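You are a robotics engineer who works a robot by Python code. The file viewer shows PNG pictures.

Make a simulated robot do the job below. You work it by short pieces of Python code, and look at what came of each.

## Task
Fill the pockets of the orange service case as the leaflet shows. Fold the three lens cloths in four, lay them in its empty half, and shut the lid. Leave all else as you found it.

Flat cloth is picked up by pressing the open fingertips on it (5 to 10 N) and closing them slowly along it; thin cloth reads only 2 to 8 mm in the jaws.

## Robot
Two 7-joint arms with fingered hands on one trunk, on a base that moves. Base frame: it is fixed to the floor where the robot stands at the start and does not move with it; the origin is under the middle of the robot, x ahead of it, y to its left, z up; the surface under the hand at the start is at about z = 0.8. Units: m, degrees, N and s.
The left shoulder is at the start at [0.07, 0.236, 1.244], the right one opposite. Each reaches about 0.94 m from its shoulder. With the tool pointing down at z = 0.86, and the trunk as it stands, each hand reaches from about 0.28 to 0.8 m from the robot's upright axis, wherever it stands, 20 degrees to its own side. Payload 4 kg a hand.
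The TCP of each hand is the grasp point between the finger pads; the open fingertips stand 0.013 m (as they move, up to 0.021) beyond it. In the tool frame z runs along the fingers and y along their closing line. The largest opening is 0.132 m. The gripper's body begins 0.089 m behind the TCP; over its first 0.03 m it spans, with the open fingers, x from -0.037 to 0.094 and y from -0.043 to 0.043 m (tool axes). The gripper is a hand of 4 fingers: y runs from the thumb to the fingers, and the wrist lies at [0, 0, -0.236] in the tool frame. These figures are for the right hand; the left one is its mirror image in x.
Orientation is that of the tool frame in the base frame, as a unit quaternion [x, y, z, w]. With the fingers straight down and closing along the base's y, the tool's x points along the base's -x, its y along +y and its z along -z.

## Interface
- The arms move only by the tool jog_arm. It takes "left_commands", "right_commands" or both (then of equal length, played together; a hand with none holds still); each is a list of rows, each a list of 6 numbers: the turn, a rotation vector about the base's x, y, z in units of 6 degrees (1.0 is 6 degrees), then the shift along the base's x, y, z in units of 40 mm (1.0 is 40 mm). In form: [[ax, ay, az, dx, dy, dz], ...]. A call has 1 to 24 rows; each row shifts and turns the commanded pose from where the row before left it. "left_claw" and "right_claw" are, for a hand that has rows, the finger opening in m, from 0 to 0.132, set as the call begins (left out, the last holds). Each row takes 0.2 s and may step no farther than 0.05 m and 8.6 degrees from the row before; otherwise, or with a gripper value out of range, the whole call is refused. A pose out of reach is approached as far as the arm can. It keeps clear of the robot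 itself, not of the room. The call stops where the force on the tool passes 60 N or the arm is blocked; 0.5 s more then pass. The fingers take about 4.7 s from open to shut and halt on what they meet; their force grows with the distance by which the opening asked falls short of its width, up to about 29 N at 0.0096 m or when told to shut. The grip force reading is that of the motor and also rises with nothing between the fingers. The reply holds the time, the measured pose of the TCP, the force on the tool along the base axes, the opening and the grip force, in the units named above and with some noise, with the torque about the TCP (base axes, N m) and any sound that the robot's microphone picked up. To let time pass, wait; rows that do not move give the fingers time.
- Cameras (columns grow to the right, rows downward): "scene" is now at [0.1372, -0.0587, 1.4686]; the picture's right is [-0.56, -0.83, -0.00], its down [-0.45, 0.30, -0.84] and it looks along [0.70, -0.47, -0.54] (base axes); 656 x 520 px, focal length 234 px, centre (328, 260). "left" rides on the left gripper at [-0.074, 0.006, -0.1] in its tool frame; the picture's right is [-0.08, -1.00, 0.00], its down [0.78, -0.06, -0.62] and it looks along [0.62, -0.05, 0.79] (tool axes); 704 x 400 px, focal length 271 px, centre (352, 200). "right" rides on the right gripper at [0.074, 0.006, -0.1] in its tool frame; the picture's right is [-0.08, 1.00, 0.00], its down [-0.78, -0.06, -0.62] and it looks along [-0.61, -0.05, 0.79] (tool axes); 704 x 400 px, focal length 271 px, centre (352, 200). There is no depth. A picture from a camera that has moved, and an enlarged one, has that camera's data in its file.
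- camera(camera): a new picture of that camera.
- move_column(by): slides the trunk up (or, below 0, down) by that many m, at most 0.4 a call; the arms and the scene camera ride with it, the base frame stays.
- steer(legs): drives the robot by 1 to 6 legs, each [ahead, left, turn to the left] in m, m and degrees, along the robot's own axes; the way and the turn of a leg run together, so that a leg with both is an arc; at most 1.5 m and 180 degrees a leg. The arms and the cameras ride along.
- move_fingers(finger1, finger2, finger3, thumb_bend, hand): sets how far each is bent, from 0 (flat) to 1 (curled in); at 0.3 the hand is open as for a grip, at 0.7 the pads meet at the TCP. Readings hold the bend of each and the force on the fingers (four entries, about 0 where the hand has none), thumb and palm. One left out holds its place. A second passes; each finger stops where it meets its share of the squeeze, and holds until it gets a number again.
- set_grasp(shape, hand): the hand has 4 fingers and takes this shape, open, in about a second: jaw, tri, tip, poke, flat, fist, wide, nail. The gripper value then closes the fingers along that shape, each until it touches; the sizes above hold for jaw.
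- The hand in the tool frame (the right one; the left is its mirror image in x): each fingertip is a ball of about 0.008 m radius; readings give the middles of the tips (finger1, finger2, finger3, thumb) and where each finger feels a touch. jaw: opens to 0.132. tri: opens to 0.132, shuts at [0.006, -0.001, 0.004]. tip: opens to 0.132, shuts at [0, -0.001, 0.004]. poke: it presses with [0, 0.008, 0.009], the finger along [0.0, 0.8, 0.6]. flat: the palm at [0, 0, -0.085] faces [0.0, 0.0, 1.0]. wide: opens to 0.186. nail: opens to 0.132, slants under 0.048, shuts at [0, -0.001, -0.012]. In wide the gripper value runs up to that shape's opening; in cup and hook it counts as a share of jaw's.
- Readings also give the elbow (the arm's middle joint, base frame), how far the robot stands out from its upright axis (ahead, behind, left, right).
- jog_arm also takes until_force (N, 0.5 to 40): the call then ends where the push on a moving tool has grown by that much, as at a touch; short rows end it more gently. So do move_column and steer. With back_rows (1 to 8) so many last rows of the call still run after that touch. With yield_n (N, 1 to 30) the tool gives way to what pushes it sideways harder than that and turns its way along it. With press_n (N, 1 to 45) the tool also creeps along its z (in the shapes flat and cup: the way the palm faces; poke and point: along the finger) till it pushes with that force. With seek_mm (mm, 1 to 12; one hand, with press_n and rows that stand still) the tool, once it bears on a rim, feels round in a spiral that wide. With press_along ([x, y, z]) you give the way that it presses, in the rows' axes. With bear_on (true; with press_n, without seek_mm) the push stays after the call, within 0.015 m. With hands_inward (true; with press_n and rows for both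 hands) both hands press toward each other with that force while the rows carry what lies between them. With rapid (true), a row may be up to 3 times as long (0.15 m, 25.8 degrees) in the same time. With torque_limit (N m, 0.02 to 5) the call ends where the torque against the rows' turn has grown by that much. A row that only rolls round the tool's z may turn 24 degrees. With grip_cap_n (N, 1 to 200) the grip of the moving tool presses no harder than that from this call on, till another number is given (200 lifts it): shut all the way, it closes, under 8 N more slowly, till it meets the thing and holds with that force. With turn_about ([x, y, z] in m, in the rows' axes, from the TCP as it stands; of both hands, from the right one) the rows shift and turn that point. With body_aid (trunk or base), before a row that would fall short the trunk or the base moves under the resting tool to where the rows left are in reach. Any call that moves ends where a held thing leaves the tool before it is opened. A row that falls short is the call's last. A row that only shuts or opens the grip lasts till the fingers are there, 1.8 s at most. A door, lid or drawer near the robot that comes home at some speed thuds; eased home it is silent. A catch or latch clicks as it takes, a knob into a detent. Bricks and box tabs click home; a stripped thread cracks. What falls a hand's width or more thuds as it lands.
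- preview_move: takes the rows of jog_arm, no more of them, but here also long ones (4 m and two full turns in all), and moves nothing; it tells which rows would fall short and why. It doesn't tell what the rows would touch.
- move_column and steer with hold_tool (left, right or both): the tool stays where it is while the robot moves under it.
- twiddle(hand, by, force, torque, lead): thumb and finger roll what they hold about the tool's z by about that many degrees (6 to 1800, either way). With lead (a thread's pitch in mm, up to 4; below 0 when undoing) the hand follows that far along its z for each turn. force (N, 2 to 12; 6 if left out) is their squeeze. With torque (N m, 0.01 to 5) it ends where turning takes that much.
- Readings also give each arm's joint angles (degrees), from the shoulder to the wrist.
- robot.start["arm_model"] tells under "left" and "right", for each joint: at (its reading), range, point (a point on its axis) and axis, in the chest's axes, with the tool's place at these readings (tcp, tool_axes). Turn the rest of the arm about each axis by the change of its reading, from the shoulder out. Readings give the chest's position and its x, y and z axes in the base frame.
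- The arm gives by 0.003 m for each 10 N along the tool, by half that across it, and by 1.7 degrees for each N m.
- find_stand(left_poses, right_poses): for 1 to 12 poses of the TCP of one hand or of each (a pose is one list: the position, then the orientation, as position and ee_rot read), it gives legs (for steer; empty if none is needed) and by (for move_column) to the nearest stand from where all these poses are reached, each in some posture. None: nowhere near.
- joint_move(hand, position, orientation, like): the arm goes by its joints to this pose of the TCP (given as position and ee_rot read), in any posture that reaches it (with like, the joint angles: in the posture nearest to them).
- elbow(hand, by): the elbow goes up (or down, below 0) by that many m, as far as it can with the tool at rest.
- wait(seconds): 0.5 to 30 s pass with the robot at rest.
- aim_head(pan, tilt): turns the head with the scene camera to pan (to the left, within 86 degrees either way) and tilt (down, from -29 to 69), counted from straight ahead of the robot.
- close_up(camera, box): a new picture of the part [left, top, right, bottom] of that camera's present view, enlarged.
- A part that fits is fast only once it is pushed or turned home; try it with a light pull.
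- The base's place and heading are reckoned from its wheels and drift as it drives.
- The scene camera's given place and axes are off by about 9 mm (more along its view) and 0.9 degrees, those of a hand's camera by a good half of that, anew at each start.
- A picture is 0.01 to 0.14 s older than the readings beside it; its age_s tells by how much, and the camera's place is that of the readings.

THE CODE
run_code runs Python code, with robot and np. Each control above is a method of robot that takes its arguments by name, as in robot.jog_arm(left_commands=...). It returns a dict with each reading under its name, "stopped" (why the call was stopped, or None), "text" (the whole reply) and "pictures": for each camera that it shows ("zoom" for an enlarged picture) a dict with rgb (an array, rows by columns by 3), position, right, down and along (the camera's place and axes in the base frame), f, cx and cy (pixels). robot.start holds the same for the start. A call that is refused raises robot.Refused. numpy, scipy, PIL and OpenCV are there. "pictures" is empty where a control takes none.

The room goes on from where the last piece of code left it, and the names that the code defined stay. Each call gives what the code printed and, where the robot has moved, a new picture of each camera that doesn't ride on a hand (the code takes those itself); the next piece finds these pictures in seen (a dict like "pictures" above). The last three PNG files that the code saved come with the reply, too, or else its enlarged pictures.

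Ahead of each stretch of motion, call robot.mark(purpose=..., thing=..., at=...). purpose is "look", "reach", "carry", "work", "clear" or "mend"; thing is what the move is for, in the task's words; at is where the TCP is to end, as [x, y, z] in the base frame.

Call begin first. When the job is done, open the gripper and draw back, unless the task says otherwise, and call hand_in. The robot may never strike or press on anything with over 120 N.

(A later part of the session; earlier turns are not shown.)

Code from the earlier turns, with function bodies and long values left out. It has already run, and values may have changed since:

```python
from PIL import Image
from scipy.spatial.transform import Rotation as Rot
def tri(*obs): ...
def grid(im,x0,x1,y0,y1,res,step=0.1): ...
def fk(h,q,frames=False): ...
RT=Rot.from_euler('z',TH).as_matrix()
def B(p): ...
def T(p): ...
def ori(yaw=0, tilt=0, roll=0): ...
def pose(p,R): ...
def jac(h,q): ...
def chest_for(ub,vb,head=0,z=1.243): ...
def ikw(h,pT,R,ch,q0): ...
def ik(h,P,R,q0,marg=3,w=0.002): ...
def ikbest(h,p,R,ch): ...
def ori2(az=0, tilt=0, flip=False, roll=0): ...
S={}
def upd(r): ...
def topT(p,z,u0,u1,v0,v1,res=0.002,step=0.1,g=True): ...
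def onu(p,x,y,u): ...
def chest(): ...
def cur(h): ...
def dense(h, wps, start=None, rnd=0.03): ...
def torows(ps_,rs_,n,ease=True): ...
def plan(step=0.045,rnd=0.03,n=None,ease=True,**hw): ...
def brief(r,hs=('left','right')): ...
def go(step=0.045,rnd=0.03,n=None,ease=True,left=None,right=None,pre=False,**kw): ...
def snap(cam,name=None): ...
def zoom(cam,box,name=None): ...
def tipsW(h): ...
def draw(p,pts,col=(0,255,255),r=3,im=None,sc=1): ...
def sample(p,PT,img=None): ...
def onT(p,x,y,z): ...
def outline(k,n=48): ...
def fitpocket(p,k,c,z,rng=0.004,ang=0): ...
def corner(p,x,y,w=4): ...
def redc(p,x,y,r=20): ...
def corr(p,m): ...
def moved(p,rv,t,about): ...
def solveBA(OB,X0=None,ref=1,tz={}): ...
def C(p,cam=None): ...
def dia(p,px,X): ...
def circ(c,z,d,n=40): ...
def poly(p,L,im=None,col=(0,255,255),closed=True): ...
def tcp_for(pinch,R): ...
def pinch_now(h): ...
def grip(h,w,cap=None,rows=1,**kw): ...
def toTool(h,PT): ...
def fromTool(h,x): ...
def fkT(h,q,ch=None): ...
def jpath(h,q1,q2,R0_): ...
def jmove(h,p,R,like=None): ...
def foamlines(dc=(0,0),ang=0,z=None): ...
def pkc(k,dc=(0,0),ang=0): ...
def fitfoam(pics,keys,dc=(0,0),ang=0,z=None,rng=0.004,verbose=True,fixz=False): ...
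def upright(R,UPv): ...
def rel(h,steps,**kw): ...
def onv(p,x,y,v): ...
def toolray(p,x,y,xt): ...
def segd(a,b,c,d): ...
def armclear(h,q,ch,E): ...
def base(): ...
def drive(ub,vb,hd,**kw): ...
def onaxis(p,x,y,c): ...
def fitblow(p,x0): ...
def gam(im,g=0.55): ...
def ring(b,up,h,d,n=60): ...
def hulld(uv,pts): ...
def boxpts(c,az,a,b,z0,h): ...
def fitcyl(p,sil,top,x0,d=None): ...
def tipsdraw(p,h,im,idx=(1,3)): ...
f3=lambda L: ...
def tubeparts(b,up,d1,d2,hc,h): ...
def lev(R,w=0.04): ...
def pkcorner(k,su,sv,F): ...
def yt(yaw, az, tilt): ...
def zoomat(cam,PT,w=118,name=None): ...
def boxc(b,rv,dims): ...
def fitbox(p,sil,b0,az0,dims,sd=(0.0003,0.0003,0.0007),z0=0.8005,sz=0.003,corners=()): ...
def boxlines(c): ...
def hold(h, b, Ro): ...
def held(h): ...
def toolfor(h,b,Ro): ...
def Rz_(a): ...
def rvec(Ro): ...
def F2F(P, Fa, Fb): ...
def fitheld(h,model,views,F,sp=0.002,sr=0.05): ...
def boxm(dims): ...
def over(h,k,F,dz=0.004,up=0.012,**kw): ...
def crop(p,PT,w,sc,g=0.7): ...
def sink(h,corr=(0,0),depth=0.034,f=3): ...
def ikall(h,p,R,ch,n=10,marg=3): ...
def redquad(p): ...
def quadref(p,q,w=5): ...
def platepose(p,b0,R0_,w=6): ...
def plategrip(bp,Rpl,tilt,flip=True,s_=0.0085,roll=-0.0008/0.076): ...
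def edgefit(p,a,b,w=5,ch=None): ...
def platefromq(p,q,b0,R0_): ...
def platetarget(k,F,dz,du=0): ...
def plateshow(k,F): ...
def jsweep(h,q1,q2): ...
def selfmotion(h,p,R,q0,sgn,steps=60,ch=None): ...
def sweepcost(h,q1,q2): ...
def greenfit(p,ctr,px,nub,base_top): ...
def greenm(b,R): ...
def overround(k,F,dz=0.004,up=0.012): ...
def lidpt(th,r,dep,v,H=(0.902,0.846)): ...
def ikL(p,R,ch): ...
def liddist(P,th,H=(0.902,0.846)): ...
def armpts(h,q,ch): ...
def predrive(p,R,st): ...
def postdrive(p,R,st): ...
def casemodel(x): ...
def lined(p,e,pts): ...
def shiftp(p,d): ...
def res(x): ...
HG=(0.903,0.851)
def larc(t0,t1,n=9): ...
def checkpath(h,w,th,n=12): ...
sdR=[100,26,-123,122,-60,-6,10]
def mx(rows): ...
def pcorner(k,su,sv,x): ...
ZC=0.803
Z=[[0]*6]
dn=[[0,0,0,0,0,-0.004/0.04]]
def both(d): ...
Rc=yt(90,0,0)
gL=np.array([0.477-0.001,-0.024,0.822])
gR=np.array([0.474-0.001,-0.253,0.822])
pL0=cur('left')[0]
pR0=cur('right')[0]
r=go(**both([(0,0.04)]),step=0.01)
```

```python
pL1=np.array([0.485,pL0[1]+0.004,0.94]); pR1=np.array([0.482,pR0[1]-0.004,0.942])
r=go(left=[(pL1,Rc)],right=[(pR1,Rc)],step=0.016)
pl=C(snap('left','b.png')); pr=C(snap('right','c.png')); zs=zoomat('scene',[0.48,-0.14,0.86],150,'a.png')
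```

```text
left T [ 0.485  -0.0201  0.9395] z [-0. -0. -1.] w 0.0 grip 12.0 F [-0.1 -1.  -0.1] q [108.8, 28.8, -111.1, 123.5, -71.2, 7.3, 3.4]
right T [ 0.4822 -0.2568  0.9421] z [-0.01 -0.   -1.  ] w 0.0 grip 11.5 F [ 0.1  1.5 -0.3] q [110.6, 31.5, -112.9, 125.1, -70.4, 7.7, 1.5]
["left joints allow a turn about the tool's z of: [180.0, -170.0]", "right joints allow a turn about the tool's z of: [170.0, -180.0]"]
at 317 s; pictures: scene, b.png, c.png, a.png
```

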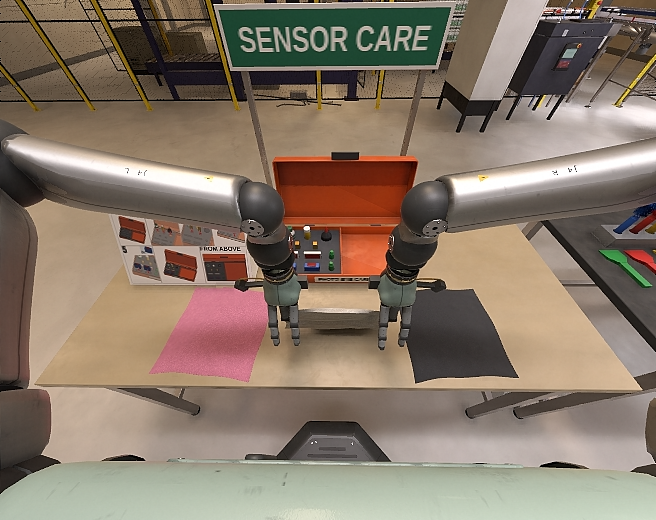

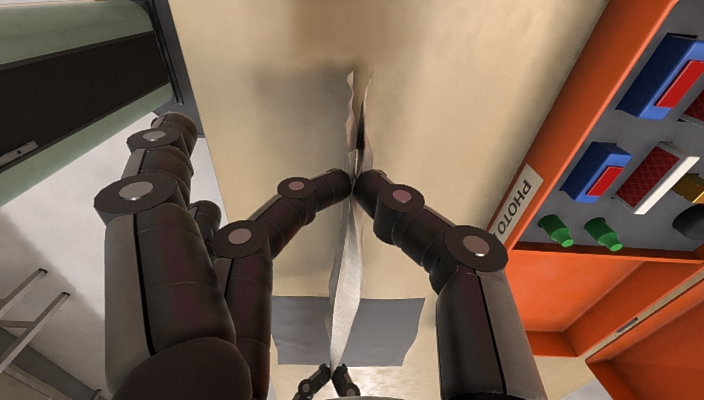

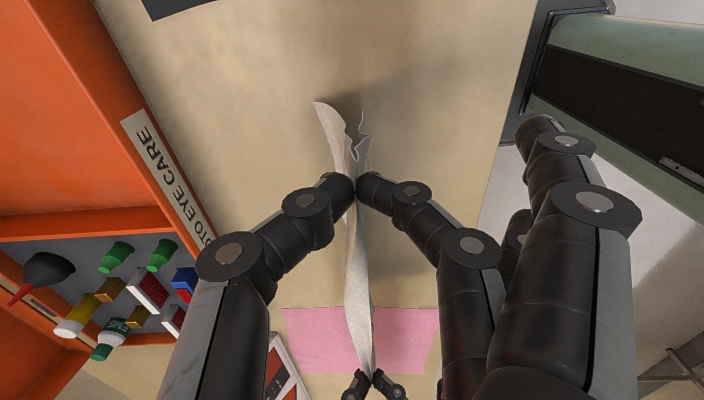

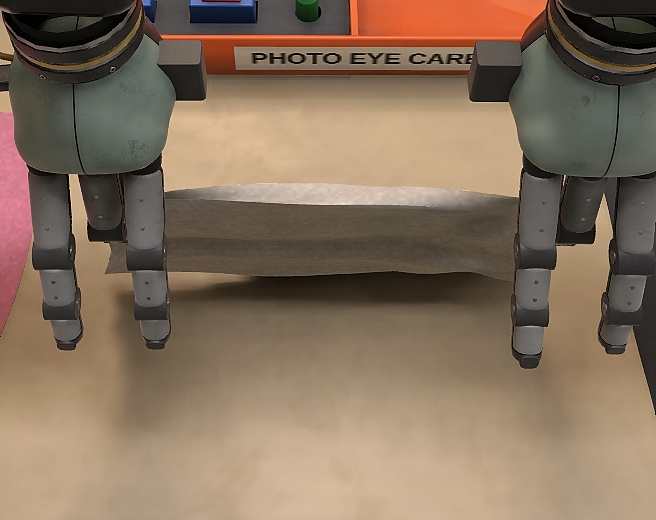

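```python
print(onv(pl,351,70,-0.003),onv(pl,372,70,-0.003),onv(pr,314,102,-0.274),onv(pr,362,110,-0.274))
vL,vR=pL1[1]-0.001,pR1[1]+0.001
prof=[(0.43,0.94,0),(0.415,0.93,0),(0.435,0.91,-3),(0.50,0.865,-12),(0.555,0.828,-20)]
wl=[(np.array([u,vL,z]),yt(90,0,t)) for u,z,t in prof]; wr=[(np.array([u,vR,z+0.0015]),yt(90,0,t)) for u,z,t in prof]
go(left=wl,right=wr,step=0.016,rnd=0.012,pre=True)
```

```text
[ 0.4795 -0.003   0.7738] [ 0.4994 -0.003   0.7668] [ 0.5067 -0.274   0.8562] [ 0.4746 -0.274   0.8789]
17 rows; every row is in reach
left fingertips at the last pose, as now bent (base frame): [[0.453, -0.162, 0.851], [0.504, -0.206, 0.827], [0.436, -0.205, 0.851], [0.52, -0.212, 0.822]]
right fingertips at the last pose, as now bent (base frame): [[0.357, -0.426, 0.852], [0.424, -0.426, 0.827], [0.366, -0.381, 0.858], [0.439, -0.431, 0.822]]
at 319 s; pictures: scene
```

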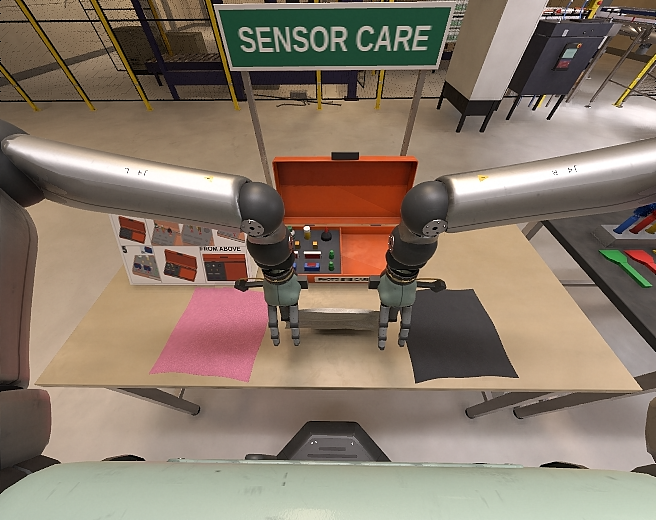

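```python
print(onu(zs,330,273,0.478),onu(zs,106,272,0.478))
robot.mark(purpose='work',thing='white lens cloth',at=list(map(float,B(wl[-1][0]))))
r=go(left=wl,right=wr,step=0.014,rnd=0.012)
pl=C(snap('left','b.png')); pr=C(snap('right','c.png')); zs=zoomat('scene',[0.48,-0.14,0.81],150,'a.png')
```

```text
[ 0.478  -0.1406  0.8511] [ 0.478  -0.0003  0.8511]
left T [ 0.5554 -0.021   0.8277] z [-0.34  0.   -0.94] w 0.0 grip 12.2 F [-0.3 -1.   0.2] q [94.2, 14.9, -120.9, 80.6, -69.5, 26.4, -25.8]
right T [ 0.555  -0.2551  0.8296] z [-0.33  0.   -0.94] w 0.0 grip 12.2 F [ 0.3  1.1 -0.5] q [95.7, 16.5, -123.1, 82.1, -67.8, 27.1, -26.6]
["left joints allow a turn about the tool's z of: [160.0, -200.0]", "right joints allow a turn about the tool's z of: [200.0, -160.0]"]
at 323 s; pictures: scene, b.png, c.png, a.png
```

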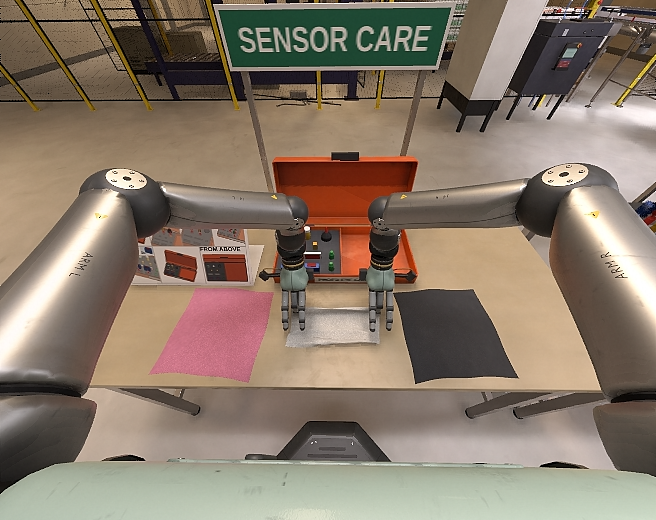

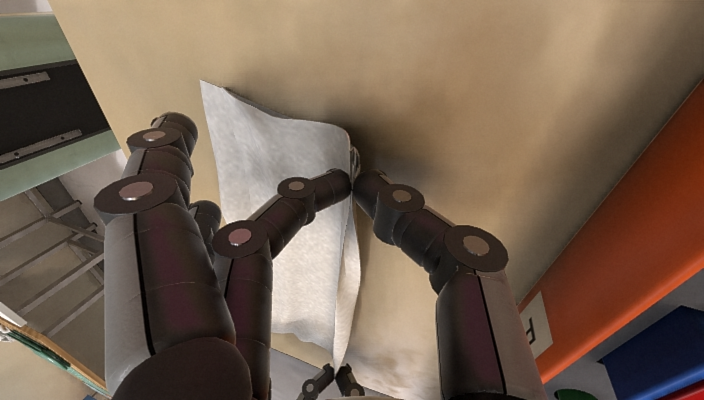

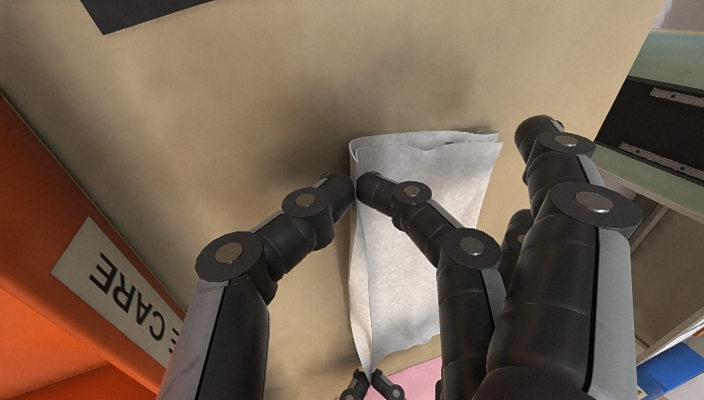

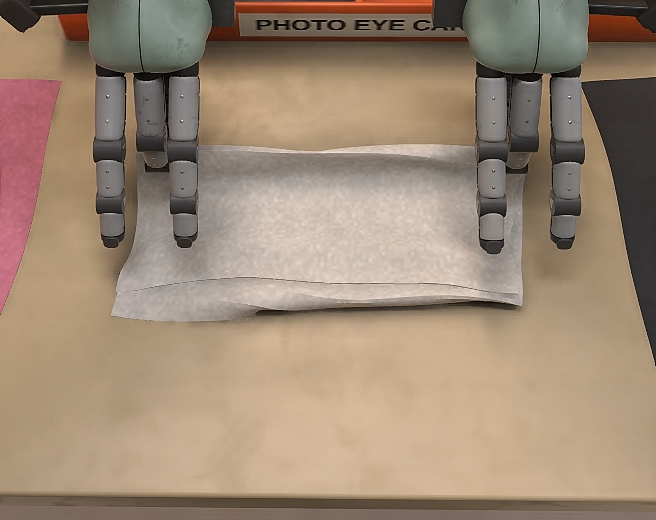

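```python
zs=zoomat('scene',[0.49,-0.14,0.81],110); Image.fromarray(topT(zs,ZC,0.40,0.60,-0.30,0.03,0.0004,0.05)).save('a.png')
z=zoom('left',[170,60,390,185],'b.png'); z=zoom('right',[320,100,540,225],'c.png')
```

```text
at 323 s; pictures: a.png, b.png, c.png
```

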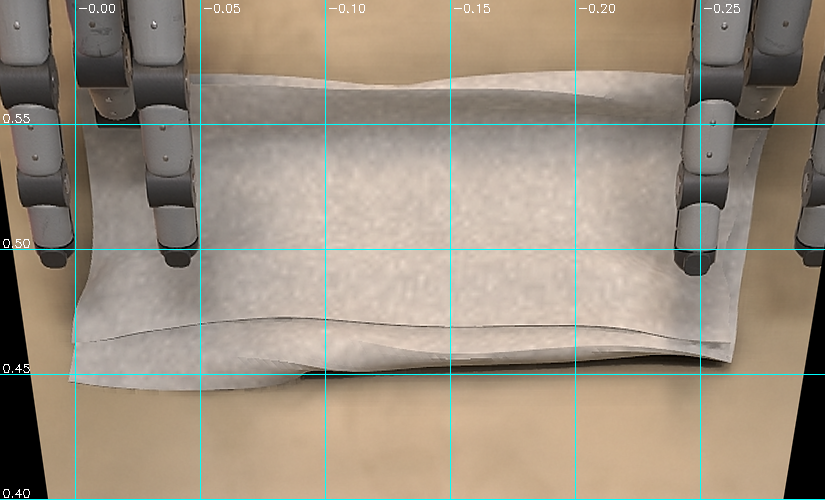

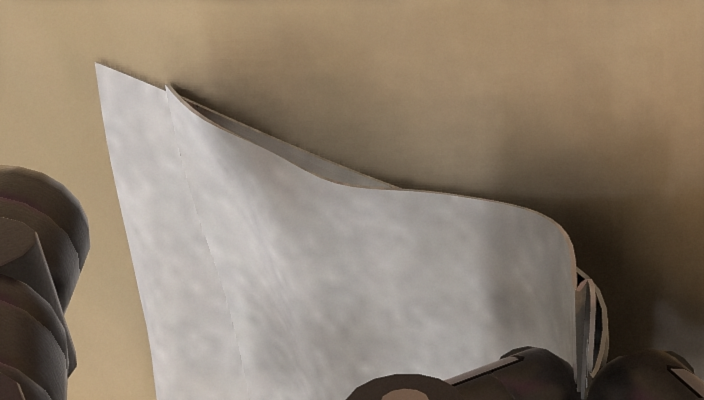

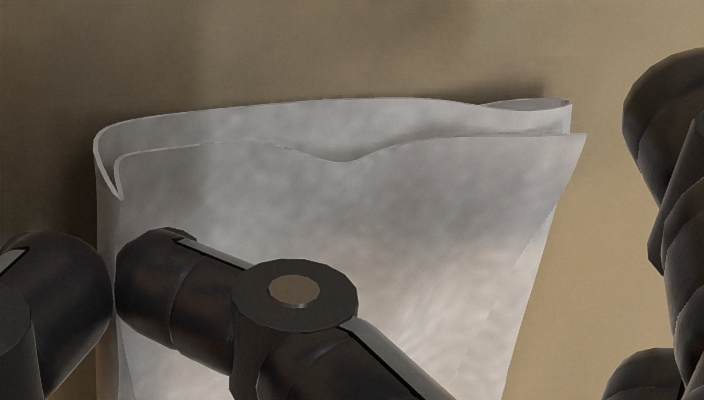

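```python
robot.mark(purpose='clear',thing='white lens cloth',at=list(map(float,B(wl[-1][0]+[0,0,0.05]))))
r=upd(robot.jog_arm(left_commands=Z*5,right_commands=Z*5,left_claw=0.03,right_claw=0.03)); brief(r)
zs=zoomat('scene',[0.49,-0.14,0.81],110); Image.fromarray(topT(zs,ZC,0.40,0.62,-0.30,0.03,0.0004,0.05)).save('a.png')
z=zoom('left',[180,60,460,219],'b.png'); z=zoom('right',[260,80,540,239],'c.png')
```

```text
left T [ 0.5555 -0.0209  0.8277] z [-0.33  0.   -0.94] w 0.0307 grip 0.0 F [-0.2 -0.2  0.5] q [94.2, 14.9, -120.9, 80.6, -69.5, 26.3, -25.8]
right T [ 0.5552 -0.2551  0.8297] z [-0.33  0.   -0.94] w 0.0316 grip 0.0 F [ 0.2  0.4 -0.5] q [95.7, 16.5, -123.1, 82.1, -67.8, 27.1, -26.6]
["left joints allow a turn about the tool's z of: [160.0, -200.0]", "right joints allow a turn about the tool's z of: [200.0, -160.0]"]
at 325 s; pictures: scene, a.png, b.png, c.png
```

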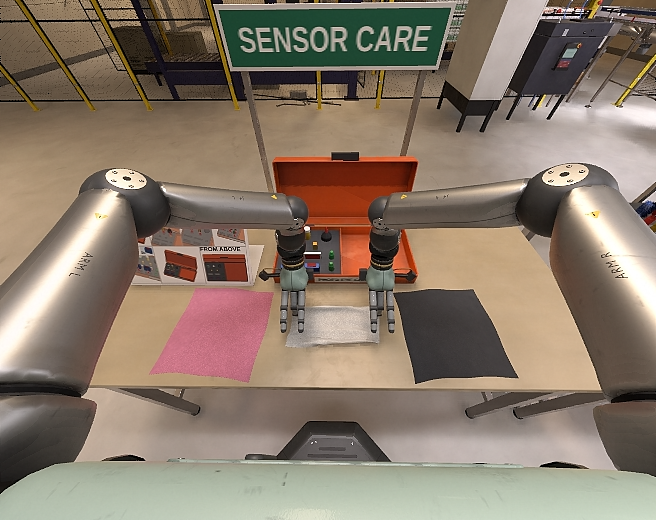

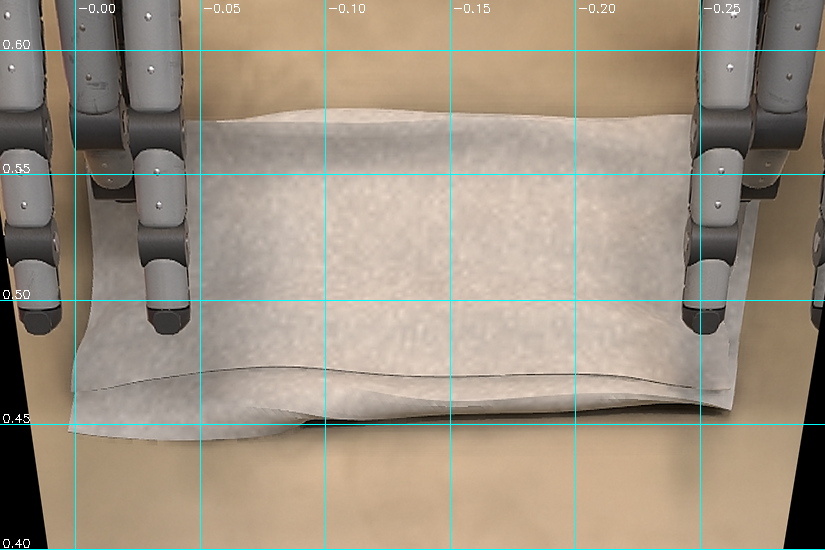

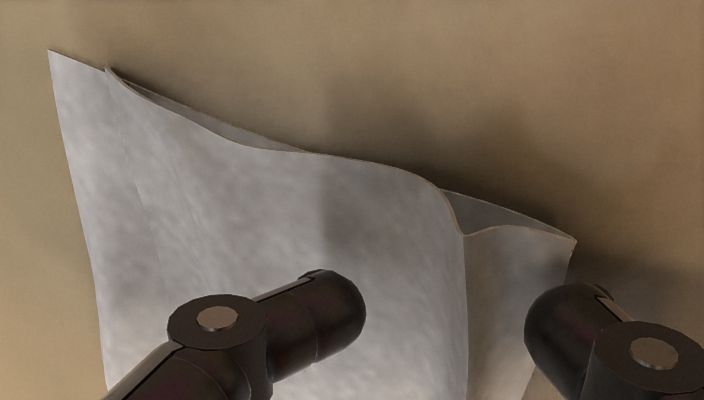

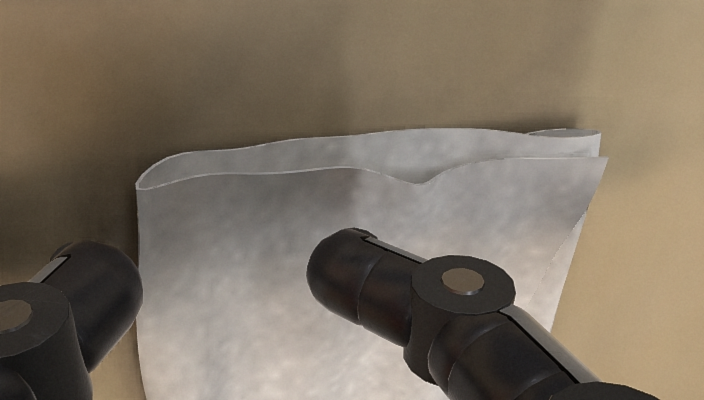

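```python
def pair(c,phi,s,tl=0,tr=0,beta=0,lv=1.4,dzr=0.0015):
    # two hands facing each other; phi 90: side by side, phi 0: left far, right near; beta: both point toward the fingers' side
    d=np.array([np.cos(np.radians(phi)),np.sin(np.radians(phi)),0]); c=np.array(c,float)
    def Rh(t):
        R=yt(phi,phi,t); return R@Rot.from_euler('x',-(lv+beta),degrees=True).as_matrix()
    return (c+s*d,Rh(-tl)),(c-s*d+[0,0,dzr],Rh(tr))
def pw(L): return dict(left=[a for a,b in L],right=[b for a,b in L])
a,b=pair((0.555,-0.138,0.828),90,0.117,beta=20,lv=0); print(a[0],T(a[1][:,2]),b[0],T(b[1][:,2]))
c2=np.array([0.521,-0.137,0.86])
L=[pair((0.562,-0.138,0.865),90,0.117,beta=16),pair((0.545,-0.138,0.885),50,0.085,5,7,6),pair(c2+[0,0,0.01],10,0.048,9,13),pair(c2-[0,0,0.012],0,0.04,10,15)]
a,b=L[-1]; print(a[0],T(a[1][:,2]),T(a[1][:,0]),b[0],T(b[1][:,2]),T(b[1][:,0]))
go(**pw(L),step=0.035,rnd=0.015,pre=True)
for h,(p,R) in zip(('left','right'),L[-1]):
    q,e,_=ikw(h,p,R,chest(),S[h+'_joint angles']); print(q.round(),e,fkT(h,q)[2][3:].round(3).tolist())
```

```text
[ 0.555 -0.021  0.828] [-0.342   0.     -0.9397] [ 0.555  -0.255   0.8295] [-0.342   0.     -0.9397]
[ 0.561 -0.137  0.848] [-0.1736  0.0244 -0.9845] [-0.9848  0.      0.1736] [ 0.481  -0.137   0.8495] [ 0.2587  0.0244 -0.9656] [-0.9659  0.     -0.2588]
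16 rows; every row is in reach
left fingertips at the last pose, as now bent (base frame): [[0.539, -0.234, 0.859], [0.487, -0.298, 0.844], [0.496, -0.218, 0.867], [0.471, -0.343, 0.844]]
right fingertips at the last pose, as now bent (base frame): [[0.416, -0.188, 0.857], [0.415, -0.272, 0.845], [0.458, -0.204, 0.869], [0.398, -0.317, 0.846]]
[ 105.   -4. -132.   83.  -51.   29.  -93.] 1.2872265869103176e-05 [[0.479, 0.063, 1.317], [0.576, -0.146, 1.155], [0.602, -0.143, 1.081], [0.592, -0.142, 1.027]]
[  92.   10. -111.  118.  -74.  -23.  107.] 4.707295376004564e-05 [[0.485, -0.396, 1.251], [0.429, -0.136, 1.155], [0.42, -0.143, 1.078], [0.434, -0.141, 1.025]]
at 325 s; pictures: scene
```

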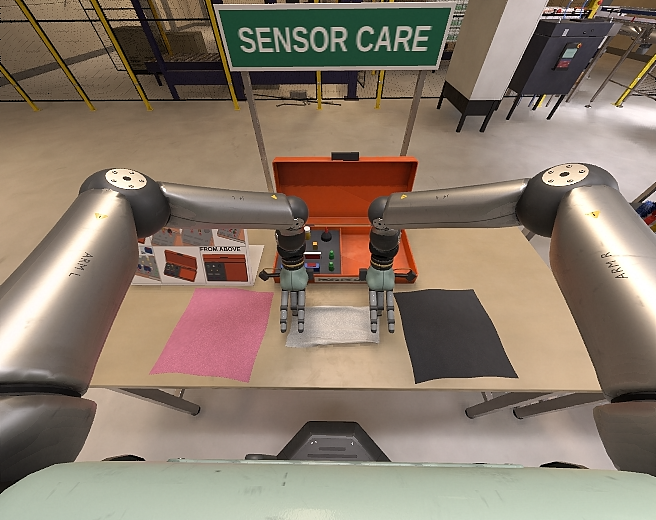

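```python
L=[pair((0.562,-0.138,0.865),90,0.117,beta=16),pair((0.545,-0.138,0.885),50,0.085,7,7,6),pair(c2+[0,0,0.01],10,0.048,12,13),pair(c2-[0,0,0.015],0,0.04,13,15)]
robot.mark(purpose='reach',thing='white lens cloth',at=list(map(float,B(L[-1][0][0]))))
r=go(**pw(L),step=0.033,rnd=0.015,left_claw=0.046,right_claw=0.046)
pl=C(snap('left','b.png')); pr=C(snap('right','c.png'))
a=topT(pl,ZC+0.002,0.40,0.62,-0.30,0.03,0.0005,0.05); b=topT(pr,ZC+0.002,0.40,0.62,-0.30,0.03,0.0005,0.05); Image.fromarray(np.hstack([a,b])).save('a.png')
print((tipsW('left')@RT).round(4),(tipsW('right')@RT).round(4),T(S['left_moment']),T(S['right_moment']))
```

```text
left T [ 0.5604 -0.1365  0.8454] z [-0.22  0.03 -0.97] w 0.0455 grip 0.0 F [ 0.  -0.3  0.5] q [102.8, -3.4, -130.3, 79.6, -54.2, 32.1, -96.1]
right T [ 0.4812 -0.1375  0.8463] z [ 0.26  0.03 -0.96] w 0.0467 grip 0.0 F [ 0.5  0.5 -0.2] q [94.8, 8.4, -114.2, 118.6, -70.3, -21.7, 108.2]
["left joints allow a turn about the tool's z of: [90.0, -280.0]", "right joints allow a turn about the tool's z of: [60.0, -290.0]"]
[[ 0.5866 -0.0355  0.8542]
 [ 0.5594 -0.1049  0.8413]
 [ 0.5413 -0.0348  0.8646]
 [ 0.5595 -0.1681  0.8406]] [[ 0.4554 -0.0343  0.8543]
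 [ 0.4825 -0.1064  0.8423]
 [ 0.4997 -0.0359  0.866 ]
 [ 0.482  -0.1703  0.8422]] [ 0.0572 -0.0111 -0.03  ] [-0.0812  0.0769 -0.02  ]
at 329 s; pictures: scene, b.png, c.png, a.png
```

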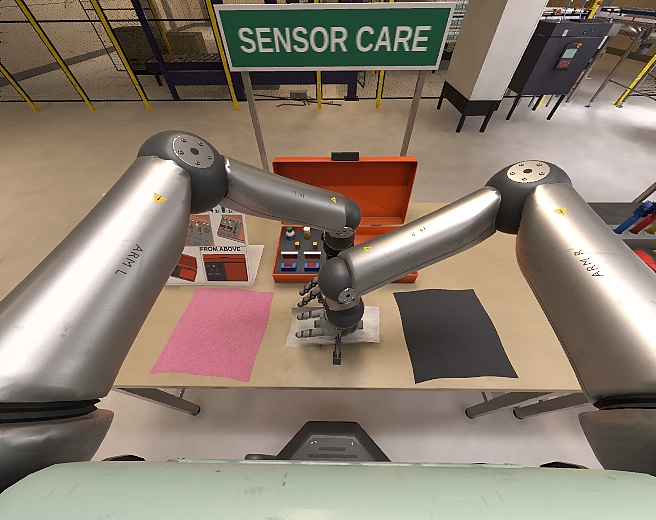

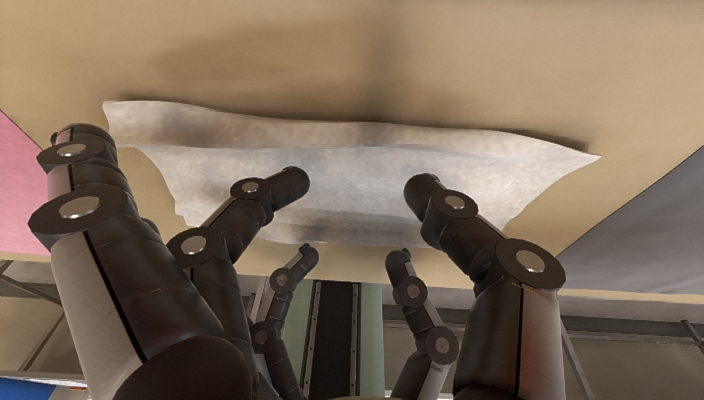

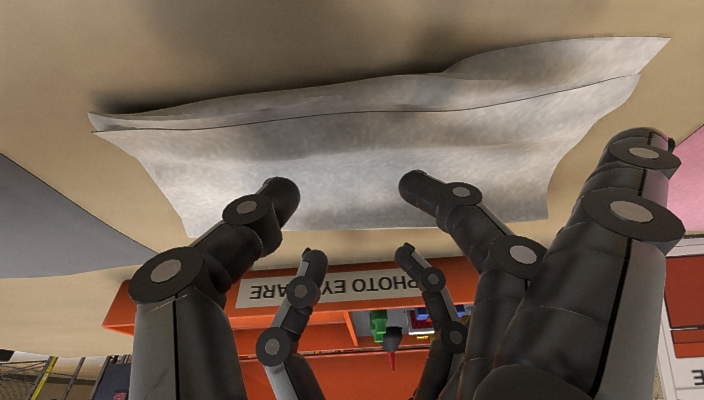

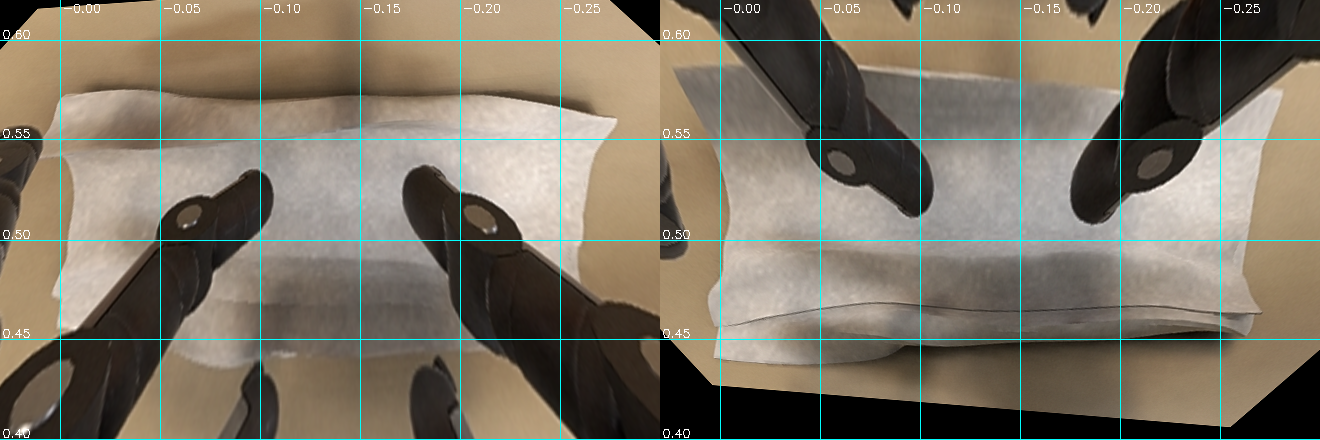

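```python
m0={h:T(S[h+'_moment']) for h in ('left','right')}
a,b=pair((0.519,-0.1335,0.823),0,0.0395,13,15,dzr=0.001)
robot.mark(purpose='work',thing='white lens cloth',at=list(map(float,B(a[0]-[0,0,0.008]))))
rows=plan(0.012,0.0,None,True,left=[a],right=[b])
r=upd(robot.jog_arm(**rows))
r=upd(robot.jog_arm(left_commands=dn+Z*4,right_commands=dn+Z*4,press_n=6,press_along=[0,0,-1],grip_cap_n=12)); brief(r)
for h in ('left','right'): print(S[h+'_finger forces'],T(S[h+'_moment'])-m0[h],(tipsW(h)@RT).round(4)[[1,3]])
pl=C(snap('left','b.png')); pr=C(snap('right','c.png'))
```

```text
left T [ 0.5592 -0.1344  0.8128] z [-0.23  0.02 -0.97] w 0.0464 grip 0.1 F [-0.6 -0.   5.7] q [98.4, -3.5, -130.7, 76.9, -54.1, 29.4, -98.0]
right T [ 0.4795 -0.1335  0.8142] z [ 0.25  0.02 -0.97] w 0.047 grip 0.1 F [0.9 0.5 5.3] q [91.0, 6.9, -116.5, 114.7, -68.4, -24.5, 105.7]
["left joints allow a turn about the tool's z of: [80.0, -280.0]", "right joints allow a turn about the tool's z of: [70.0, -290.0]"]
[0.0, 0.0, 0.0, 0.0, 5.0, 0.0] [-0.1675 -0.0077 -0.02  ] [[ 0.5582 -0.1029  0.8085]
 [ 0.5586 -0.1662  0.8093]]
[0.0, 0.0, 0.0, 0.0, 3.4, 0.1] [-0.1785 -0.065   0.03  ] [[ 0.4807 -0.1024  0.81  ]
 [ 0.4808 -0.1649  0.8104]]
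at 331 s; pictures: scene, b.png, c.png
```

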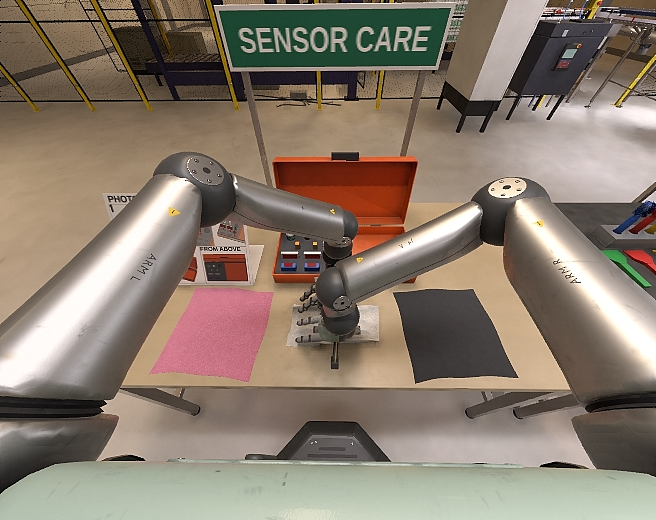

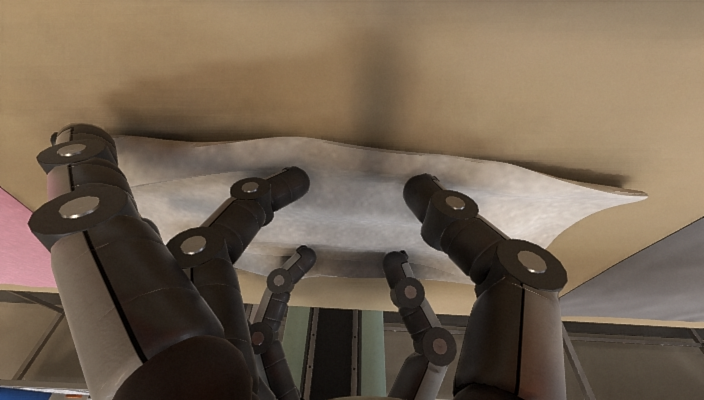

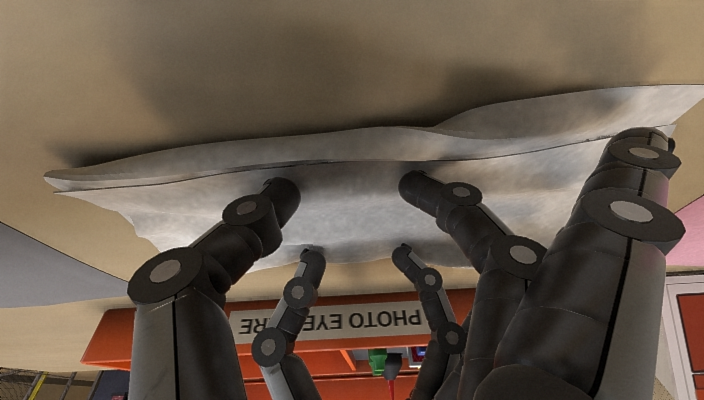

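```python
def roll_rows(h,deg,n=4):
    ax=cur(h)[1][:,0]; return [list(map(float,np.r_[ax*deg/6,0,0,0]))]+Z*(n-1)
r=upd(robot.jog_arm(left_commands=roll_rows('left',1.1),right_commands=roll_rows('right',1.1),press_n=7,press_along=[0,0,-1],grip_cap_n=12)); brief(r)
for h in ('left','right'): print(S[h+'_finger forces'],T(S[h+'_moment'])-m0[h],(tipsW(h)@RT).round(4)[[1,3]])
```

```text
left T [ 0.5595 -0.1341  0.8128] z [-0.23  0.01 -0.97] w 0.0461 grip 0.0 F [-0.9  0.7  6.7] q [98.3, -2.6, -130.4, 77.5, -53.5, 29.0, -97.9]
right T [ 0.4794 -0.133   0.8138] z [ 0.26  0.   -0.97] w 0.0467 grip 0.1 F [0.4 0.9 7.7] q [90.9, 5.8, -116.5, 114.0, -69.5, -24.0, 106.8]
["left joints allow a turn about the tool's z of: [80.0, -280.0]", "right joints allow a turn about the tool's z of: [70.0, -290.0]"]
[0.0, 0.7, 0.1, 0.0, 1.8, 0.1] [ 0.035  -0.0085  0.02  ] [[ 0.5584 -0.1027  0.8081]
 [ 0.557  -0.1671  0.8087]]
[0.0, 0.9, 0.0, 0.0, 3.7, 0.0] [-0.1128 -0.041   0.02  ] [[ 0.4808 -0.102   0.809 ]
 [ 0.4796 -0.1663  0.8111]]
at 333 s; pictures: scene
```

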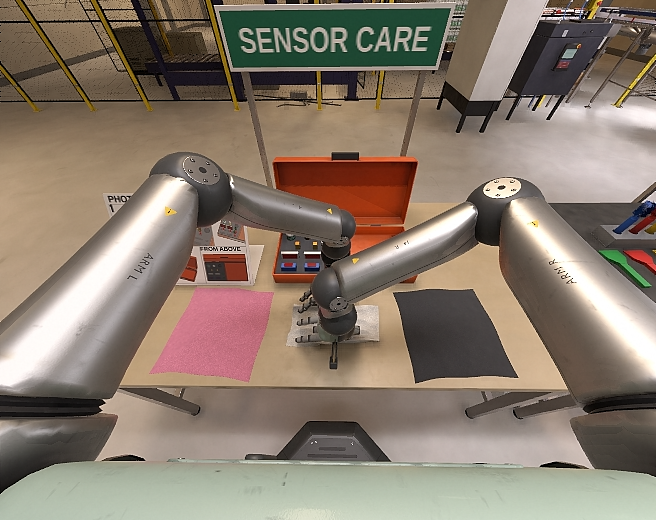

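```python
r=upd(robot.jog_arm(left_commands=Z*10,right_commands=Z*10,left_claw=0.0,right_claw=0.0,press_n=7,press_along=[0,0,-1],grip_cap_n=12)); brief(r)
for h in ('left','right'): print(S[h+'_finger forces'],T(S[h+'_moment'])-m0[h],S[h+'_fingertips'])
pl=C(snap('left','a.png')); z=zoom('left',[220,90,500,249],'b.png'); z=zoom('right',[220,70,500,229],'c.png')
```

```text
left T [ 0.5592 -0.135   0.814 ] z [-0.22  0.   -0.97] w 0.0 grip 11.6 F [-0.7 -0.7  7.6] q [98.3, -2.5, -130.3, 77.6, -53.5, 28.9, -97.9]
right T [ 0.4791 -0.1331  0.8147] z [ 0.26  0.   -0.97] w 0.0 grip 12.5 F [-0.8 -0.3  7.4] q [90.9, 6.0, -116.3, 114.1, -69.5, -23.9, 106.8]
["left joints allow a turn about the tool's z of: [80.0, -280.0]", "right joints allow a turn about the tool's z of: [70.0, -290.0]"]
[0.0, 0.0, 0.1, 0.0, 4.1, 0.0] [ 0.0368 -0.0718  0.    ] [[-0.0227, 0.0797, 0.0031], [-0.0008, 0.0063, 0.0061], [0.0223, 0.0776, 0.0045], [0.0003, -0.0117, 0.0037]]
[0.0, 1.6, 0.0, 0.0, 2.6, 0.0] [-0.0666  0.0077 -0.01  ] [[0.0233, 0.0867, -0.0005], [0.0002, 0.0022, 0.006], [-0.0221, 0.0774, 0.0042], [-0.0003, -0.0133, 0.0041]]
at 338 s; pictures: scene, a.png, b.png, c.png
```

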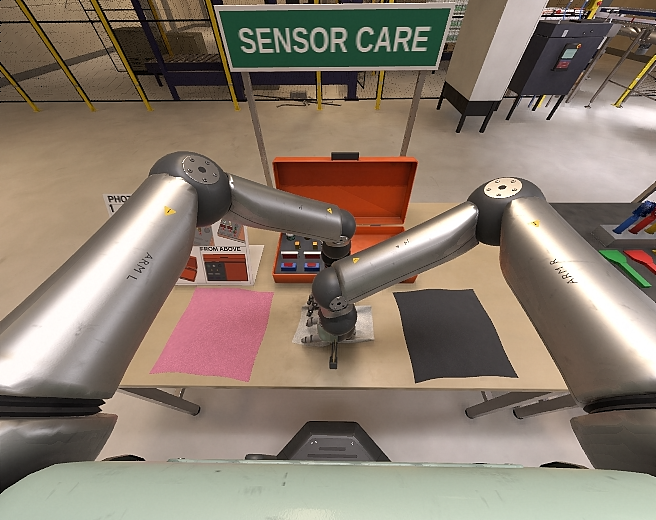

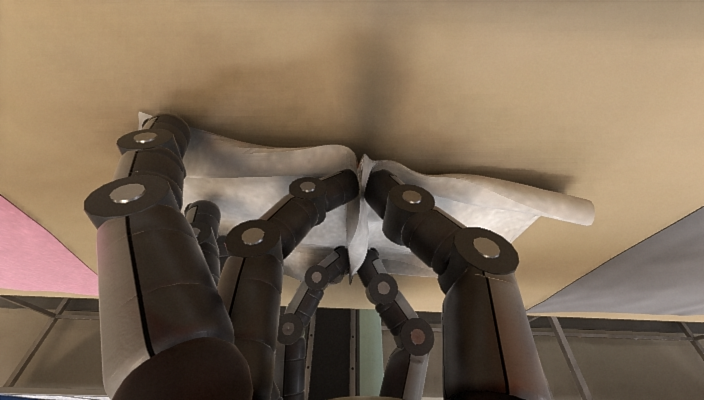

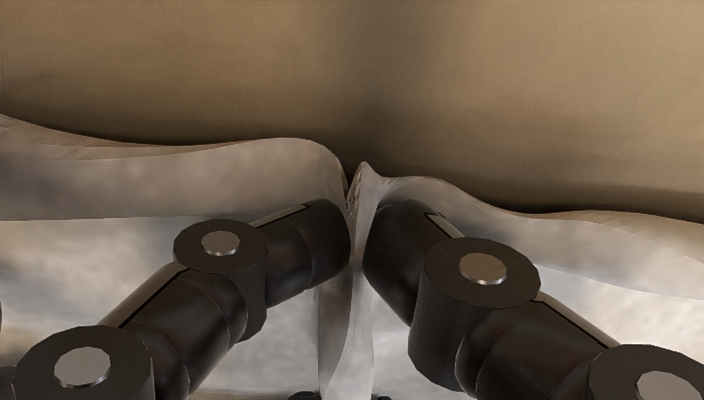

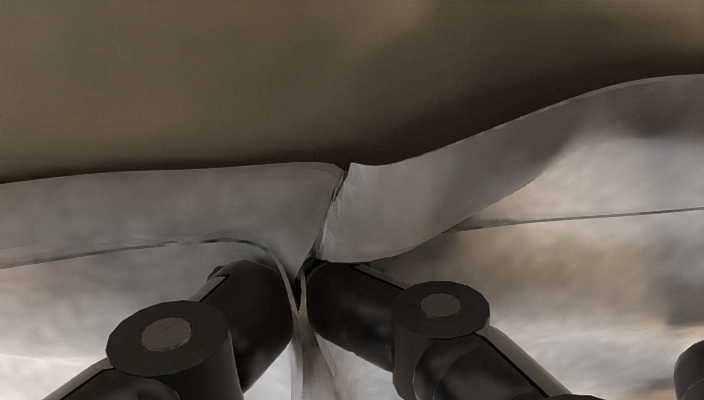

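```python
c3=np.array([0.519,-0.134,0.86])
r=go(**pw([pair(c3,0,0.04,13,15,lv=0.3,dzr=0.001)]),step=0.011)
pl=C(snap('left','b.png')); pr=C(snap('right','c.png'))
```

```text
left T [ 0.5589 -0.1324  0.8574] z [-0.23  0.   -0.97] w 0.0 grip 5.9 F [-0.2 -0.2  0.2] q [103.4, -0.4, -127.7, 82.0, -55.9, 30.9, -96.8]
right T [ 0.4794 -0.1341  0.8588] z [ 0.25  0.   -0.97] w 0.0 grip 5.1 F [ 0.3  0.3 -0.3] q [98.6, 5.9, -115.1, 118.9, -69.8, -17.9, 111.0]
["left joints allow a turn about the tool's z of: [90.0, -280.0]", "right joints allow a turn about the tool's z of: [60.0, -290.0]"]
at 339 s; pictures: scene, b.png, c.png
```

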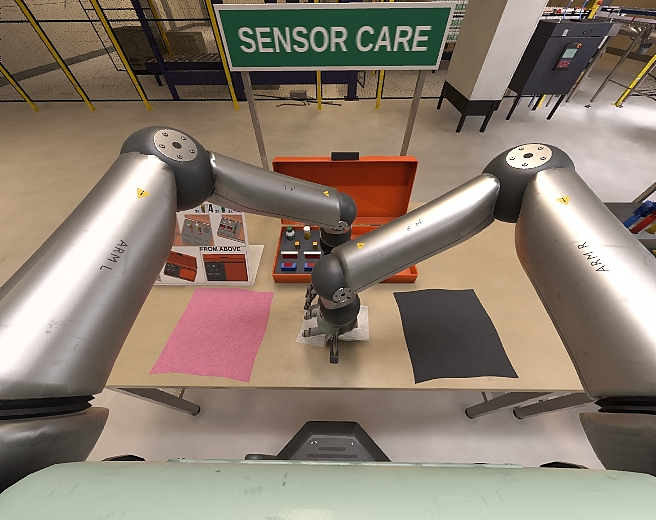

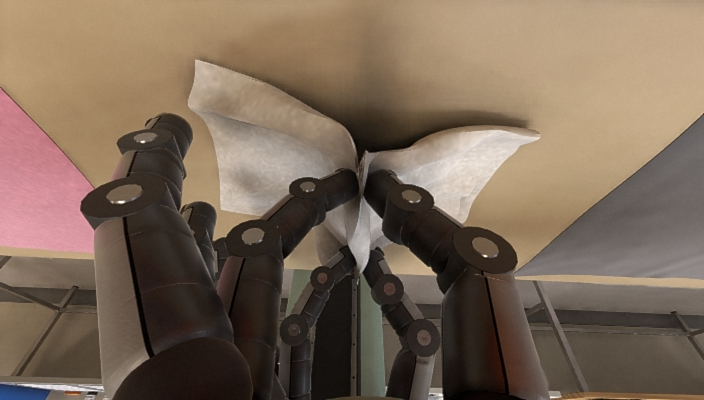

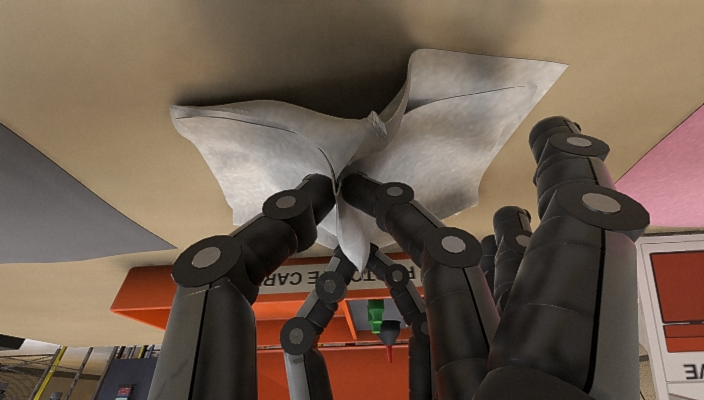

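```python
for h in ('left','right'): print(S[h+'_finger_force'],S[h+'_fingertips'])
L=[pair((0.525,-0.134,0.93),0,0.041,13,15,lv=0.3,dzr=0.001),pair((0.53,-0.134,0.955),8,0.0415,13,15,lv=0.3,dzr=0.001)]
go(**pw(L),step=0.016,rnd=0.015,pre=True)
robot.mark(purpose='work',thing='white lens cloth',at=list(map(float,B(L[-1][0][0]))))
r=go(**pw(L),step=0.016,rnd=0.015)
for h in ('left','right'): print(S[h+'_finger_force'],S[h+'_fingertips'])
pl=C(snap('left','b.png')); pr=C(snap('right','c.png'))
```

```text
5.9 [[-0.0227, 0.0797, 0.0031], [-0.0008, 0.0063, 0.0061], [0.0231, 0.0792, 0.0028], [-0.0002, -0.0118, 0.005]]
5.1 [[0.0231, 0.081, 0.0015], [0.0002, 0.0022, 0.006], [-0.0231, 0.0799, 0.0037], [-0.0003, -0.0146, 0.0033]]
9 rows; every row is in reach
left fingertips at the last pose, as now bent (base frame): [[0.53, -0.242, 0.947], [0.492, -0.31, 0.949], [0.486, -0.233, 0.958], [0.489, -0.327, 0.95]]
right fingertips at the last pose, as now bent (base frame): [[0.407, -0.214, 0.948], [0.414, -0.296, 0.95], [0.451, -0.225, 0.959], [0.41, -0.314, 0.952]]
left T [ 0.5708 -0.1284  0.9548] z [-0.22 -0.03 -0.97] w 0.0 grip 5.5 F [-0.8 -0.2  0. ] q [112.3, 4.0, -122.0, 85.1, -62.0, 37.5, -90.7]
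right T [ 0.4889 -0.1401  0.9555] z [ 0.26  0.04 -0.97] w 0.0 grip 5.3 F [ 0.9  0.8 -0.2] q [112.3, 11.6, -109.4, 125.7, -68.9, -5.6, 103.8]
["left joints allow a turn about the tool's z of: [100.0, -270.0]", "right joints allow a turn about the tool's z of: [70.0, -280.0]"]
5.5 [[-0.0227, 0.0797, 0.0031], [-0.0008, 0.0063, 0.0061], [0.0231, 0.0792, 0.0028], [-0.0002, -0.0118, 0.005]]
5.3 [[0.023, 0.0808, 0.0031], [0.0002, 0.0022, 0.006], [-0.0231, 0.0799, 0.0037], [-0.0003, -0.0146, 0.0033]]
at 342 s; pictures: scene, b.png, c.png
```

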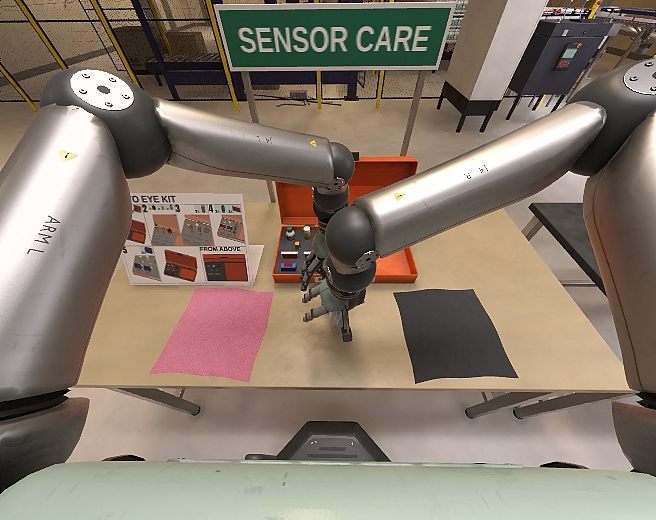

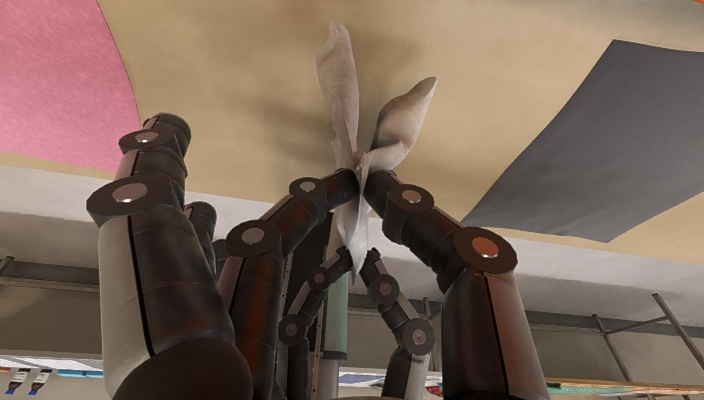

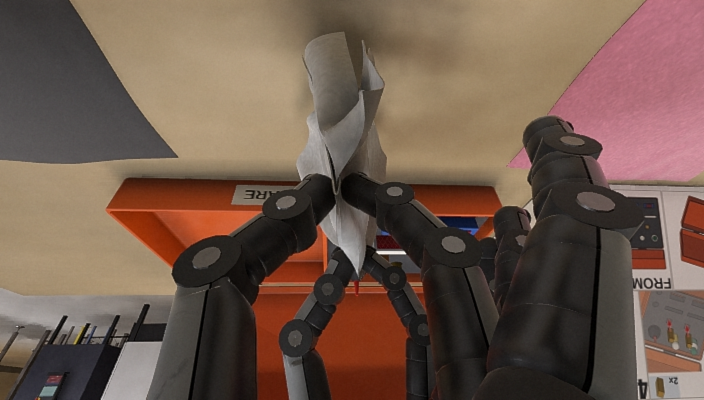

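```python
z=zoom('left',[240,0,500,148],'b.png'); z=zoom('right',[220,20,500,179],'c.png')
S6=(0.20,-0.28,0)
for cz in (1.25,1.3):
  ch=chest_for(*S6,cz)
  for c,be in (((0.69,-0.28,0.985),0),((0.70,-0.28,0.93),0),((0.81,-0.28,0.835),15),((0.83,-0.28,0.835),15)):
    a,b=pair(c,90,0.0415,13,15,be); o=[]
    for h,(p,R) in zip(('left','right'),(a,b)):
        q,e,_=ikw(h,p,R,ch,sdR); P_=fkT(h,q,ch)[2]; o+=[q.round().astype(int).tolist(),round(e,3),liddist(P_[4:6],101.7,HG).min().round(3)]
    print(cz,c,*o)
```

```text
1.25 (0.69, -0.28, 0.985) [112, 26, -112, 107, -59, 19, -7] 0.0 0.287 [112, 28, -112, 108, -58, 19, -8] 0.0 0.287
1.25 (0.7, -0.28, 0.93) [107, 24, -116, 103, -56, 14, -9] 0.0 0.257 [106, 26, -116, 104, -54, 14, -10] 0.0 0.257
1.25 (0.81, -0.28, 0.835) [94, -3, -144, 48, -40, 57, -23] 0.0 0.067 [95, -1, -144, 50, -36, 57, -21] 0.0 0.067
1.25 (0.83, -0.28, 0.835) [88, -9, -144, 30, -52, 64, -37] 0.002 0.051 [90, -6, -144, 35, -46, 63, -32] 0.0 0.048
1.3 (0.69, -0.28, 0.985) [107, 25, -115, 106, -56, 14, -8] 0.0 0.287 [107, 27, -115, 107, -54, 14, -9] 0.0 0.287
1.3 (0.7, -0.28, 0.93) [102, 23, -119, 101, -52, 10, -11] 0.0 0.257 [101, 25, -119, 102, -50, 10, -13] 0.0 0.257
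1.3 (0.81, -0.28, 0.835) [85, -6, -144, 35, -44, 58, -30] 0.0 0.068 [87, -4, -144, 40, -39, 57, -27] 0.0 0.067
1.3 (0.83, -0.28, 0.835) [82, -9, -144, 25, -50, 61, -36] 0.007 0.06 [82, -8, -144, 25, -47, 62, -36] 0.005 0.056
at 342 s; pictures: b.png, c.png
```

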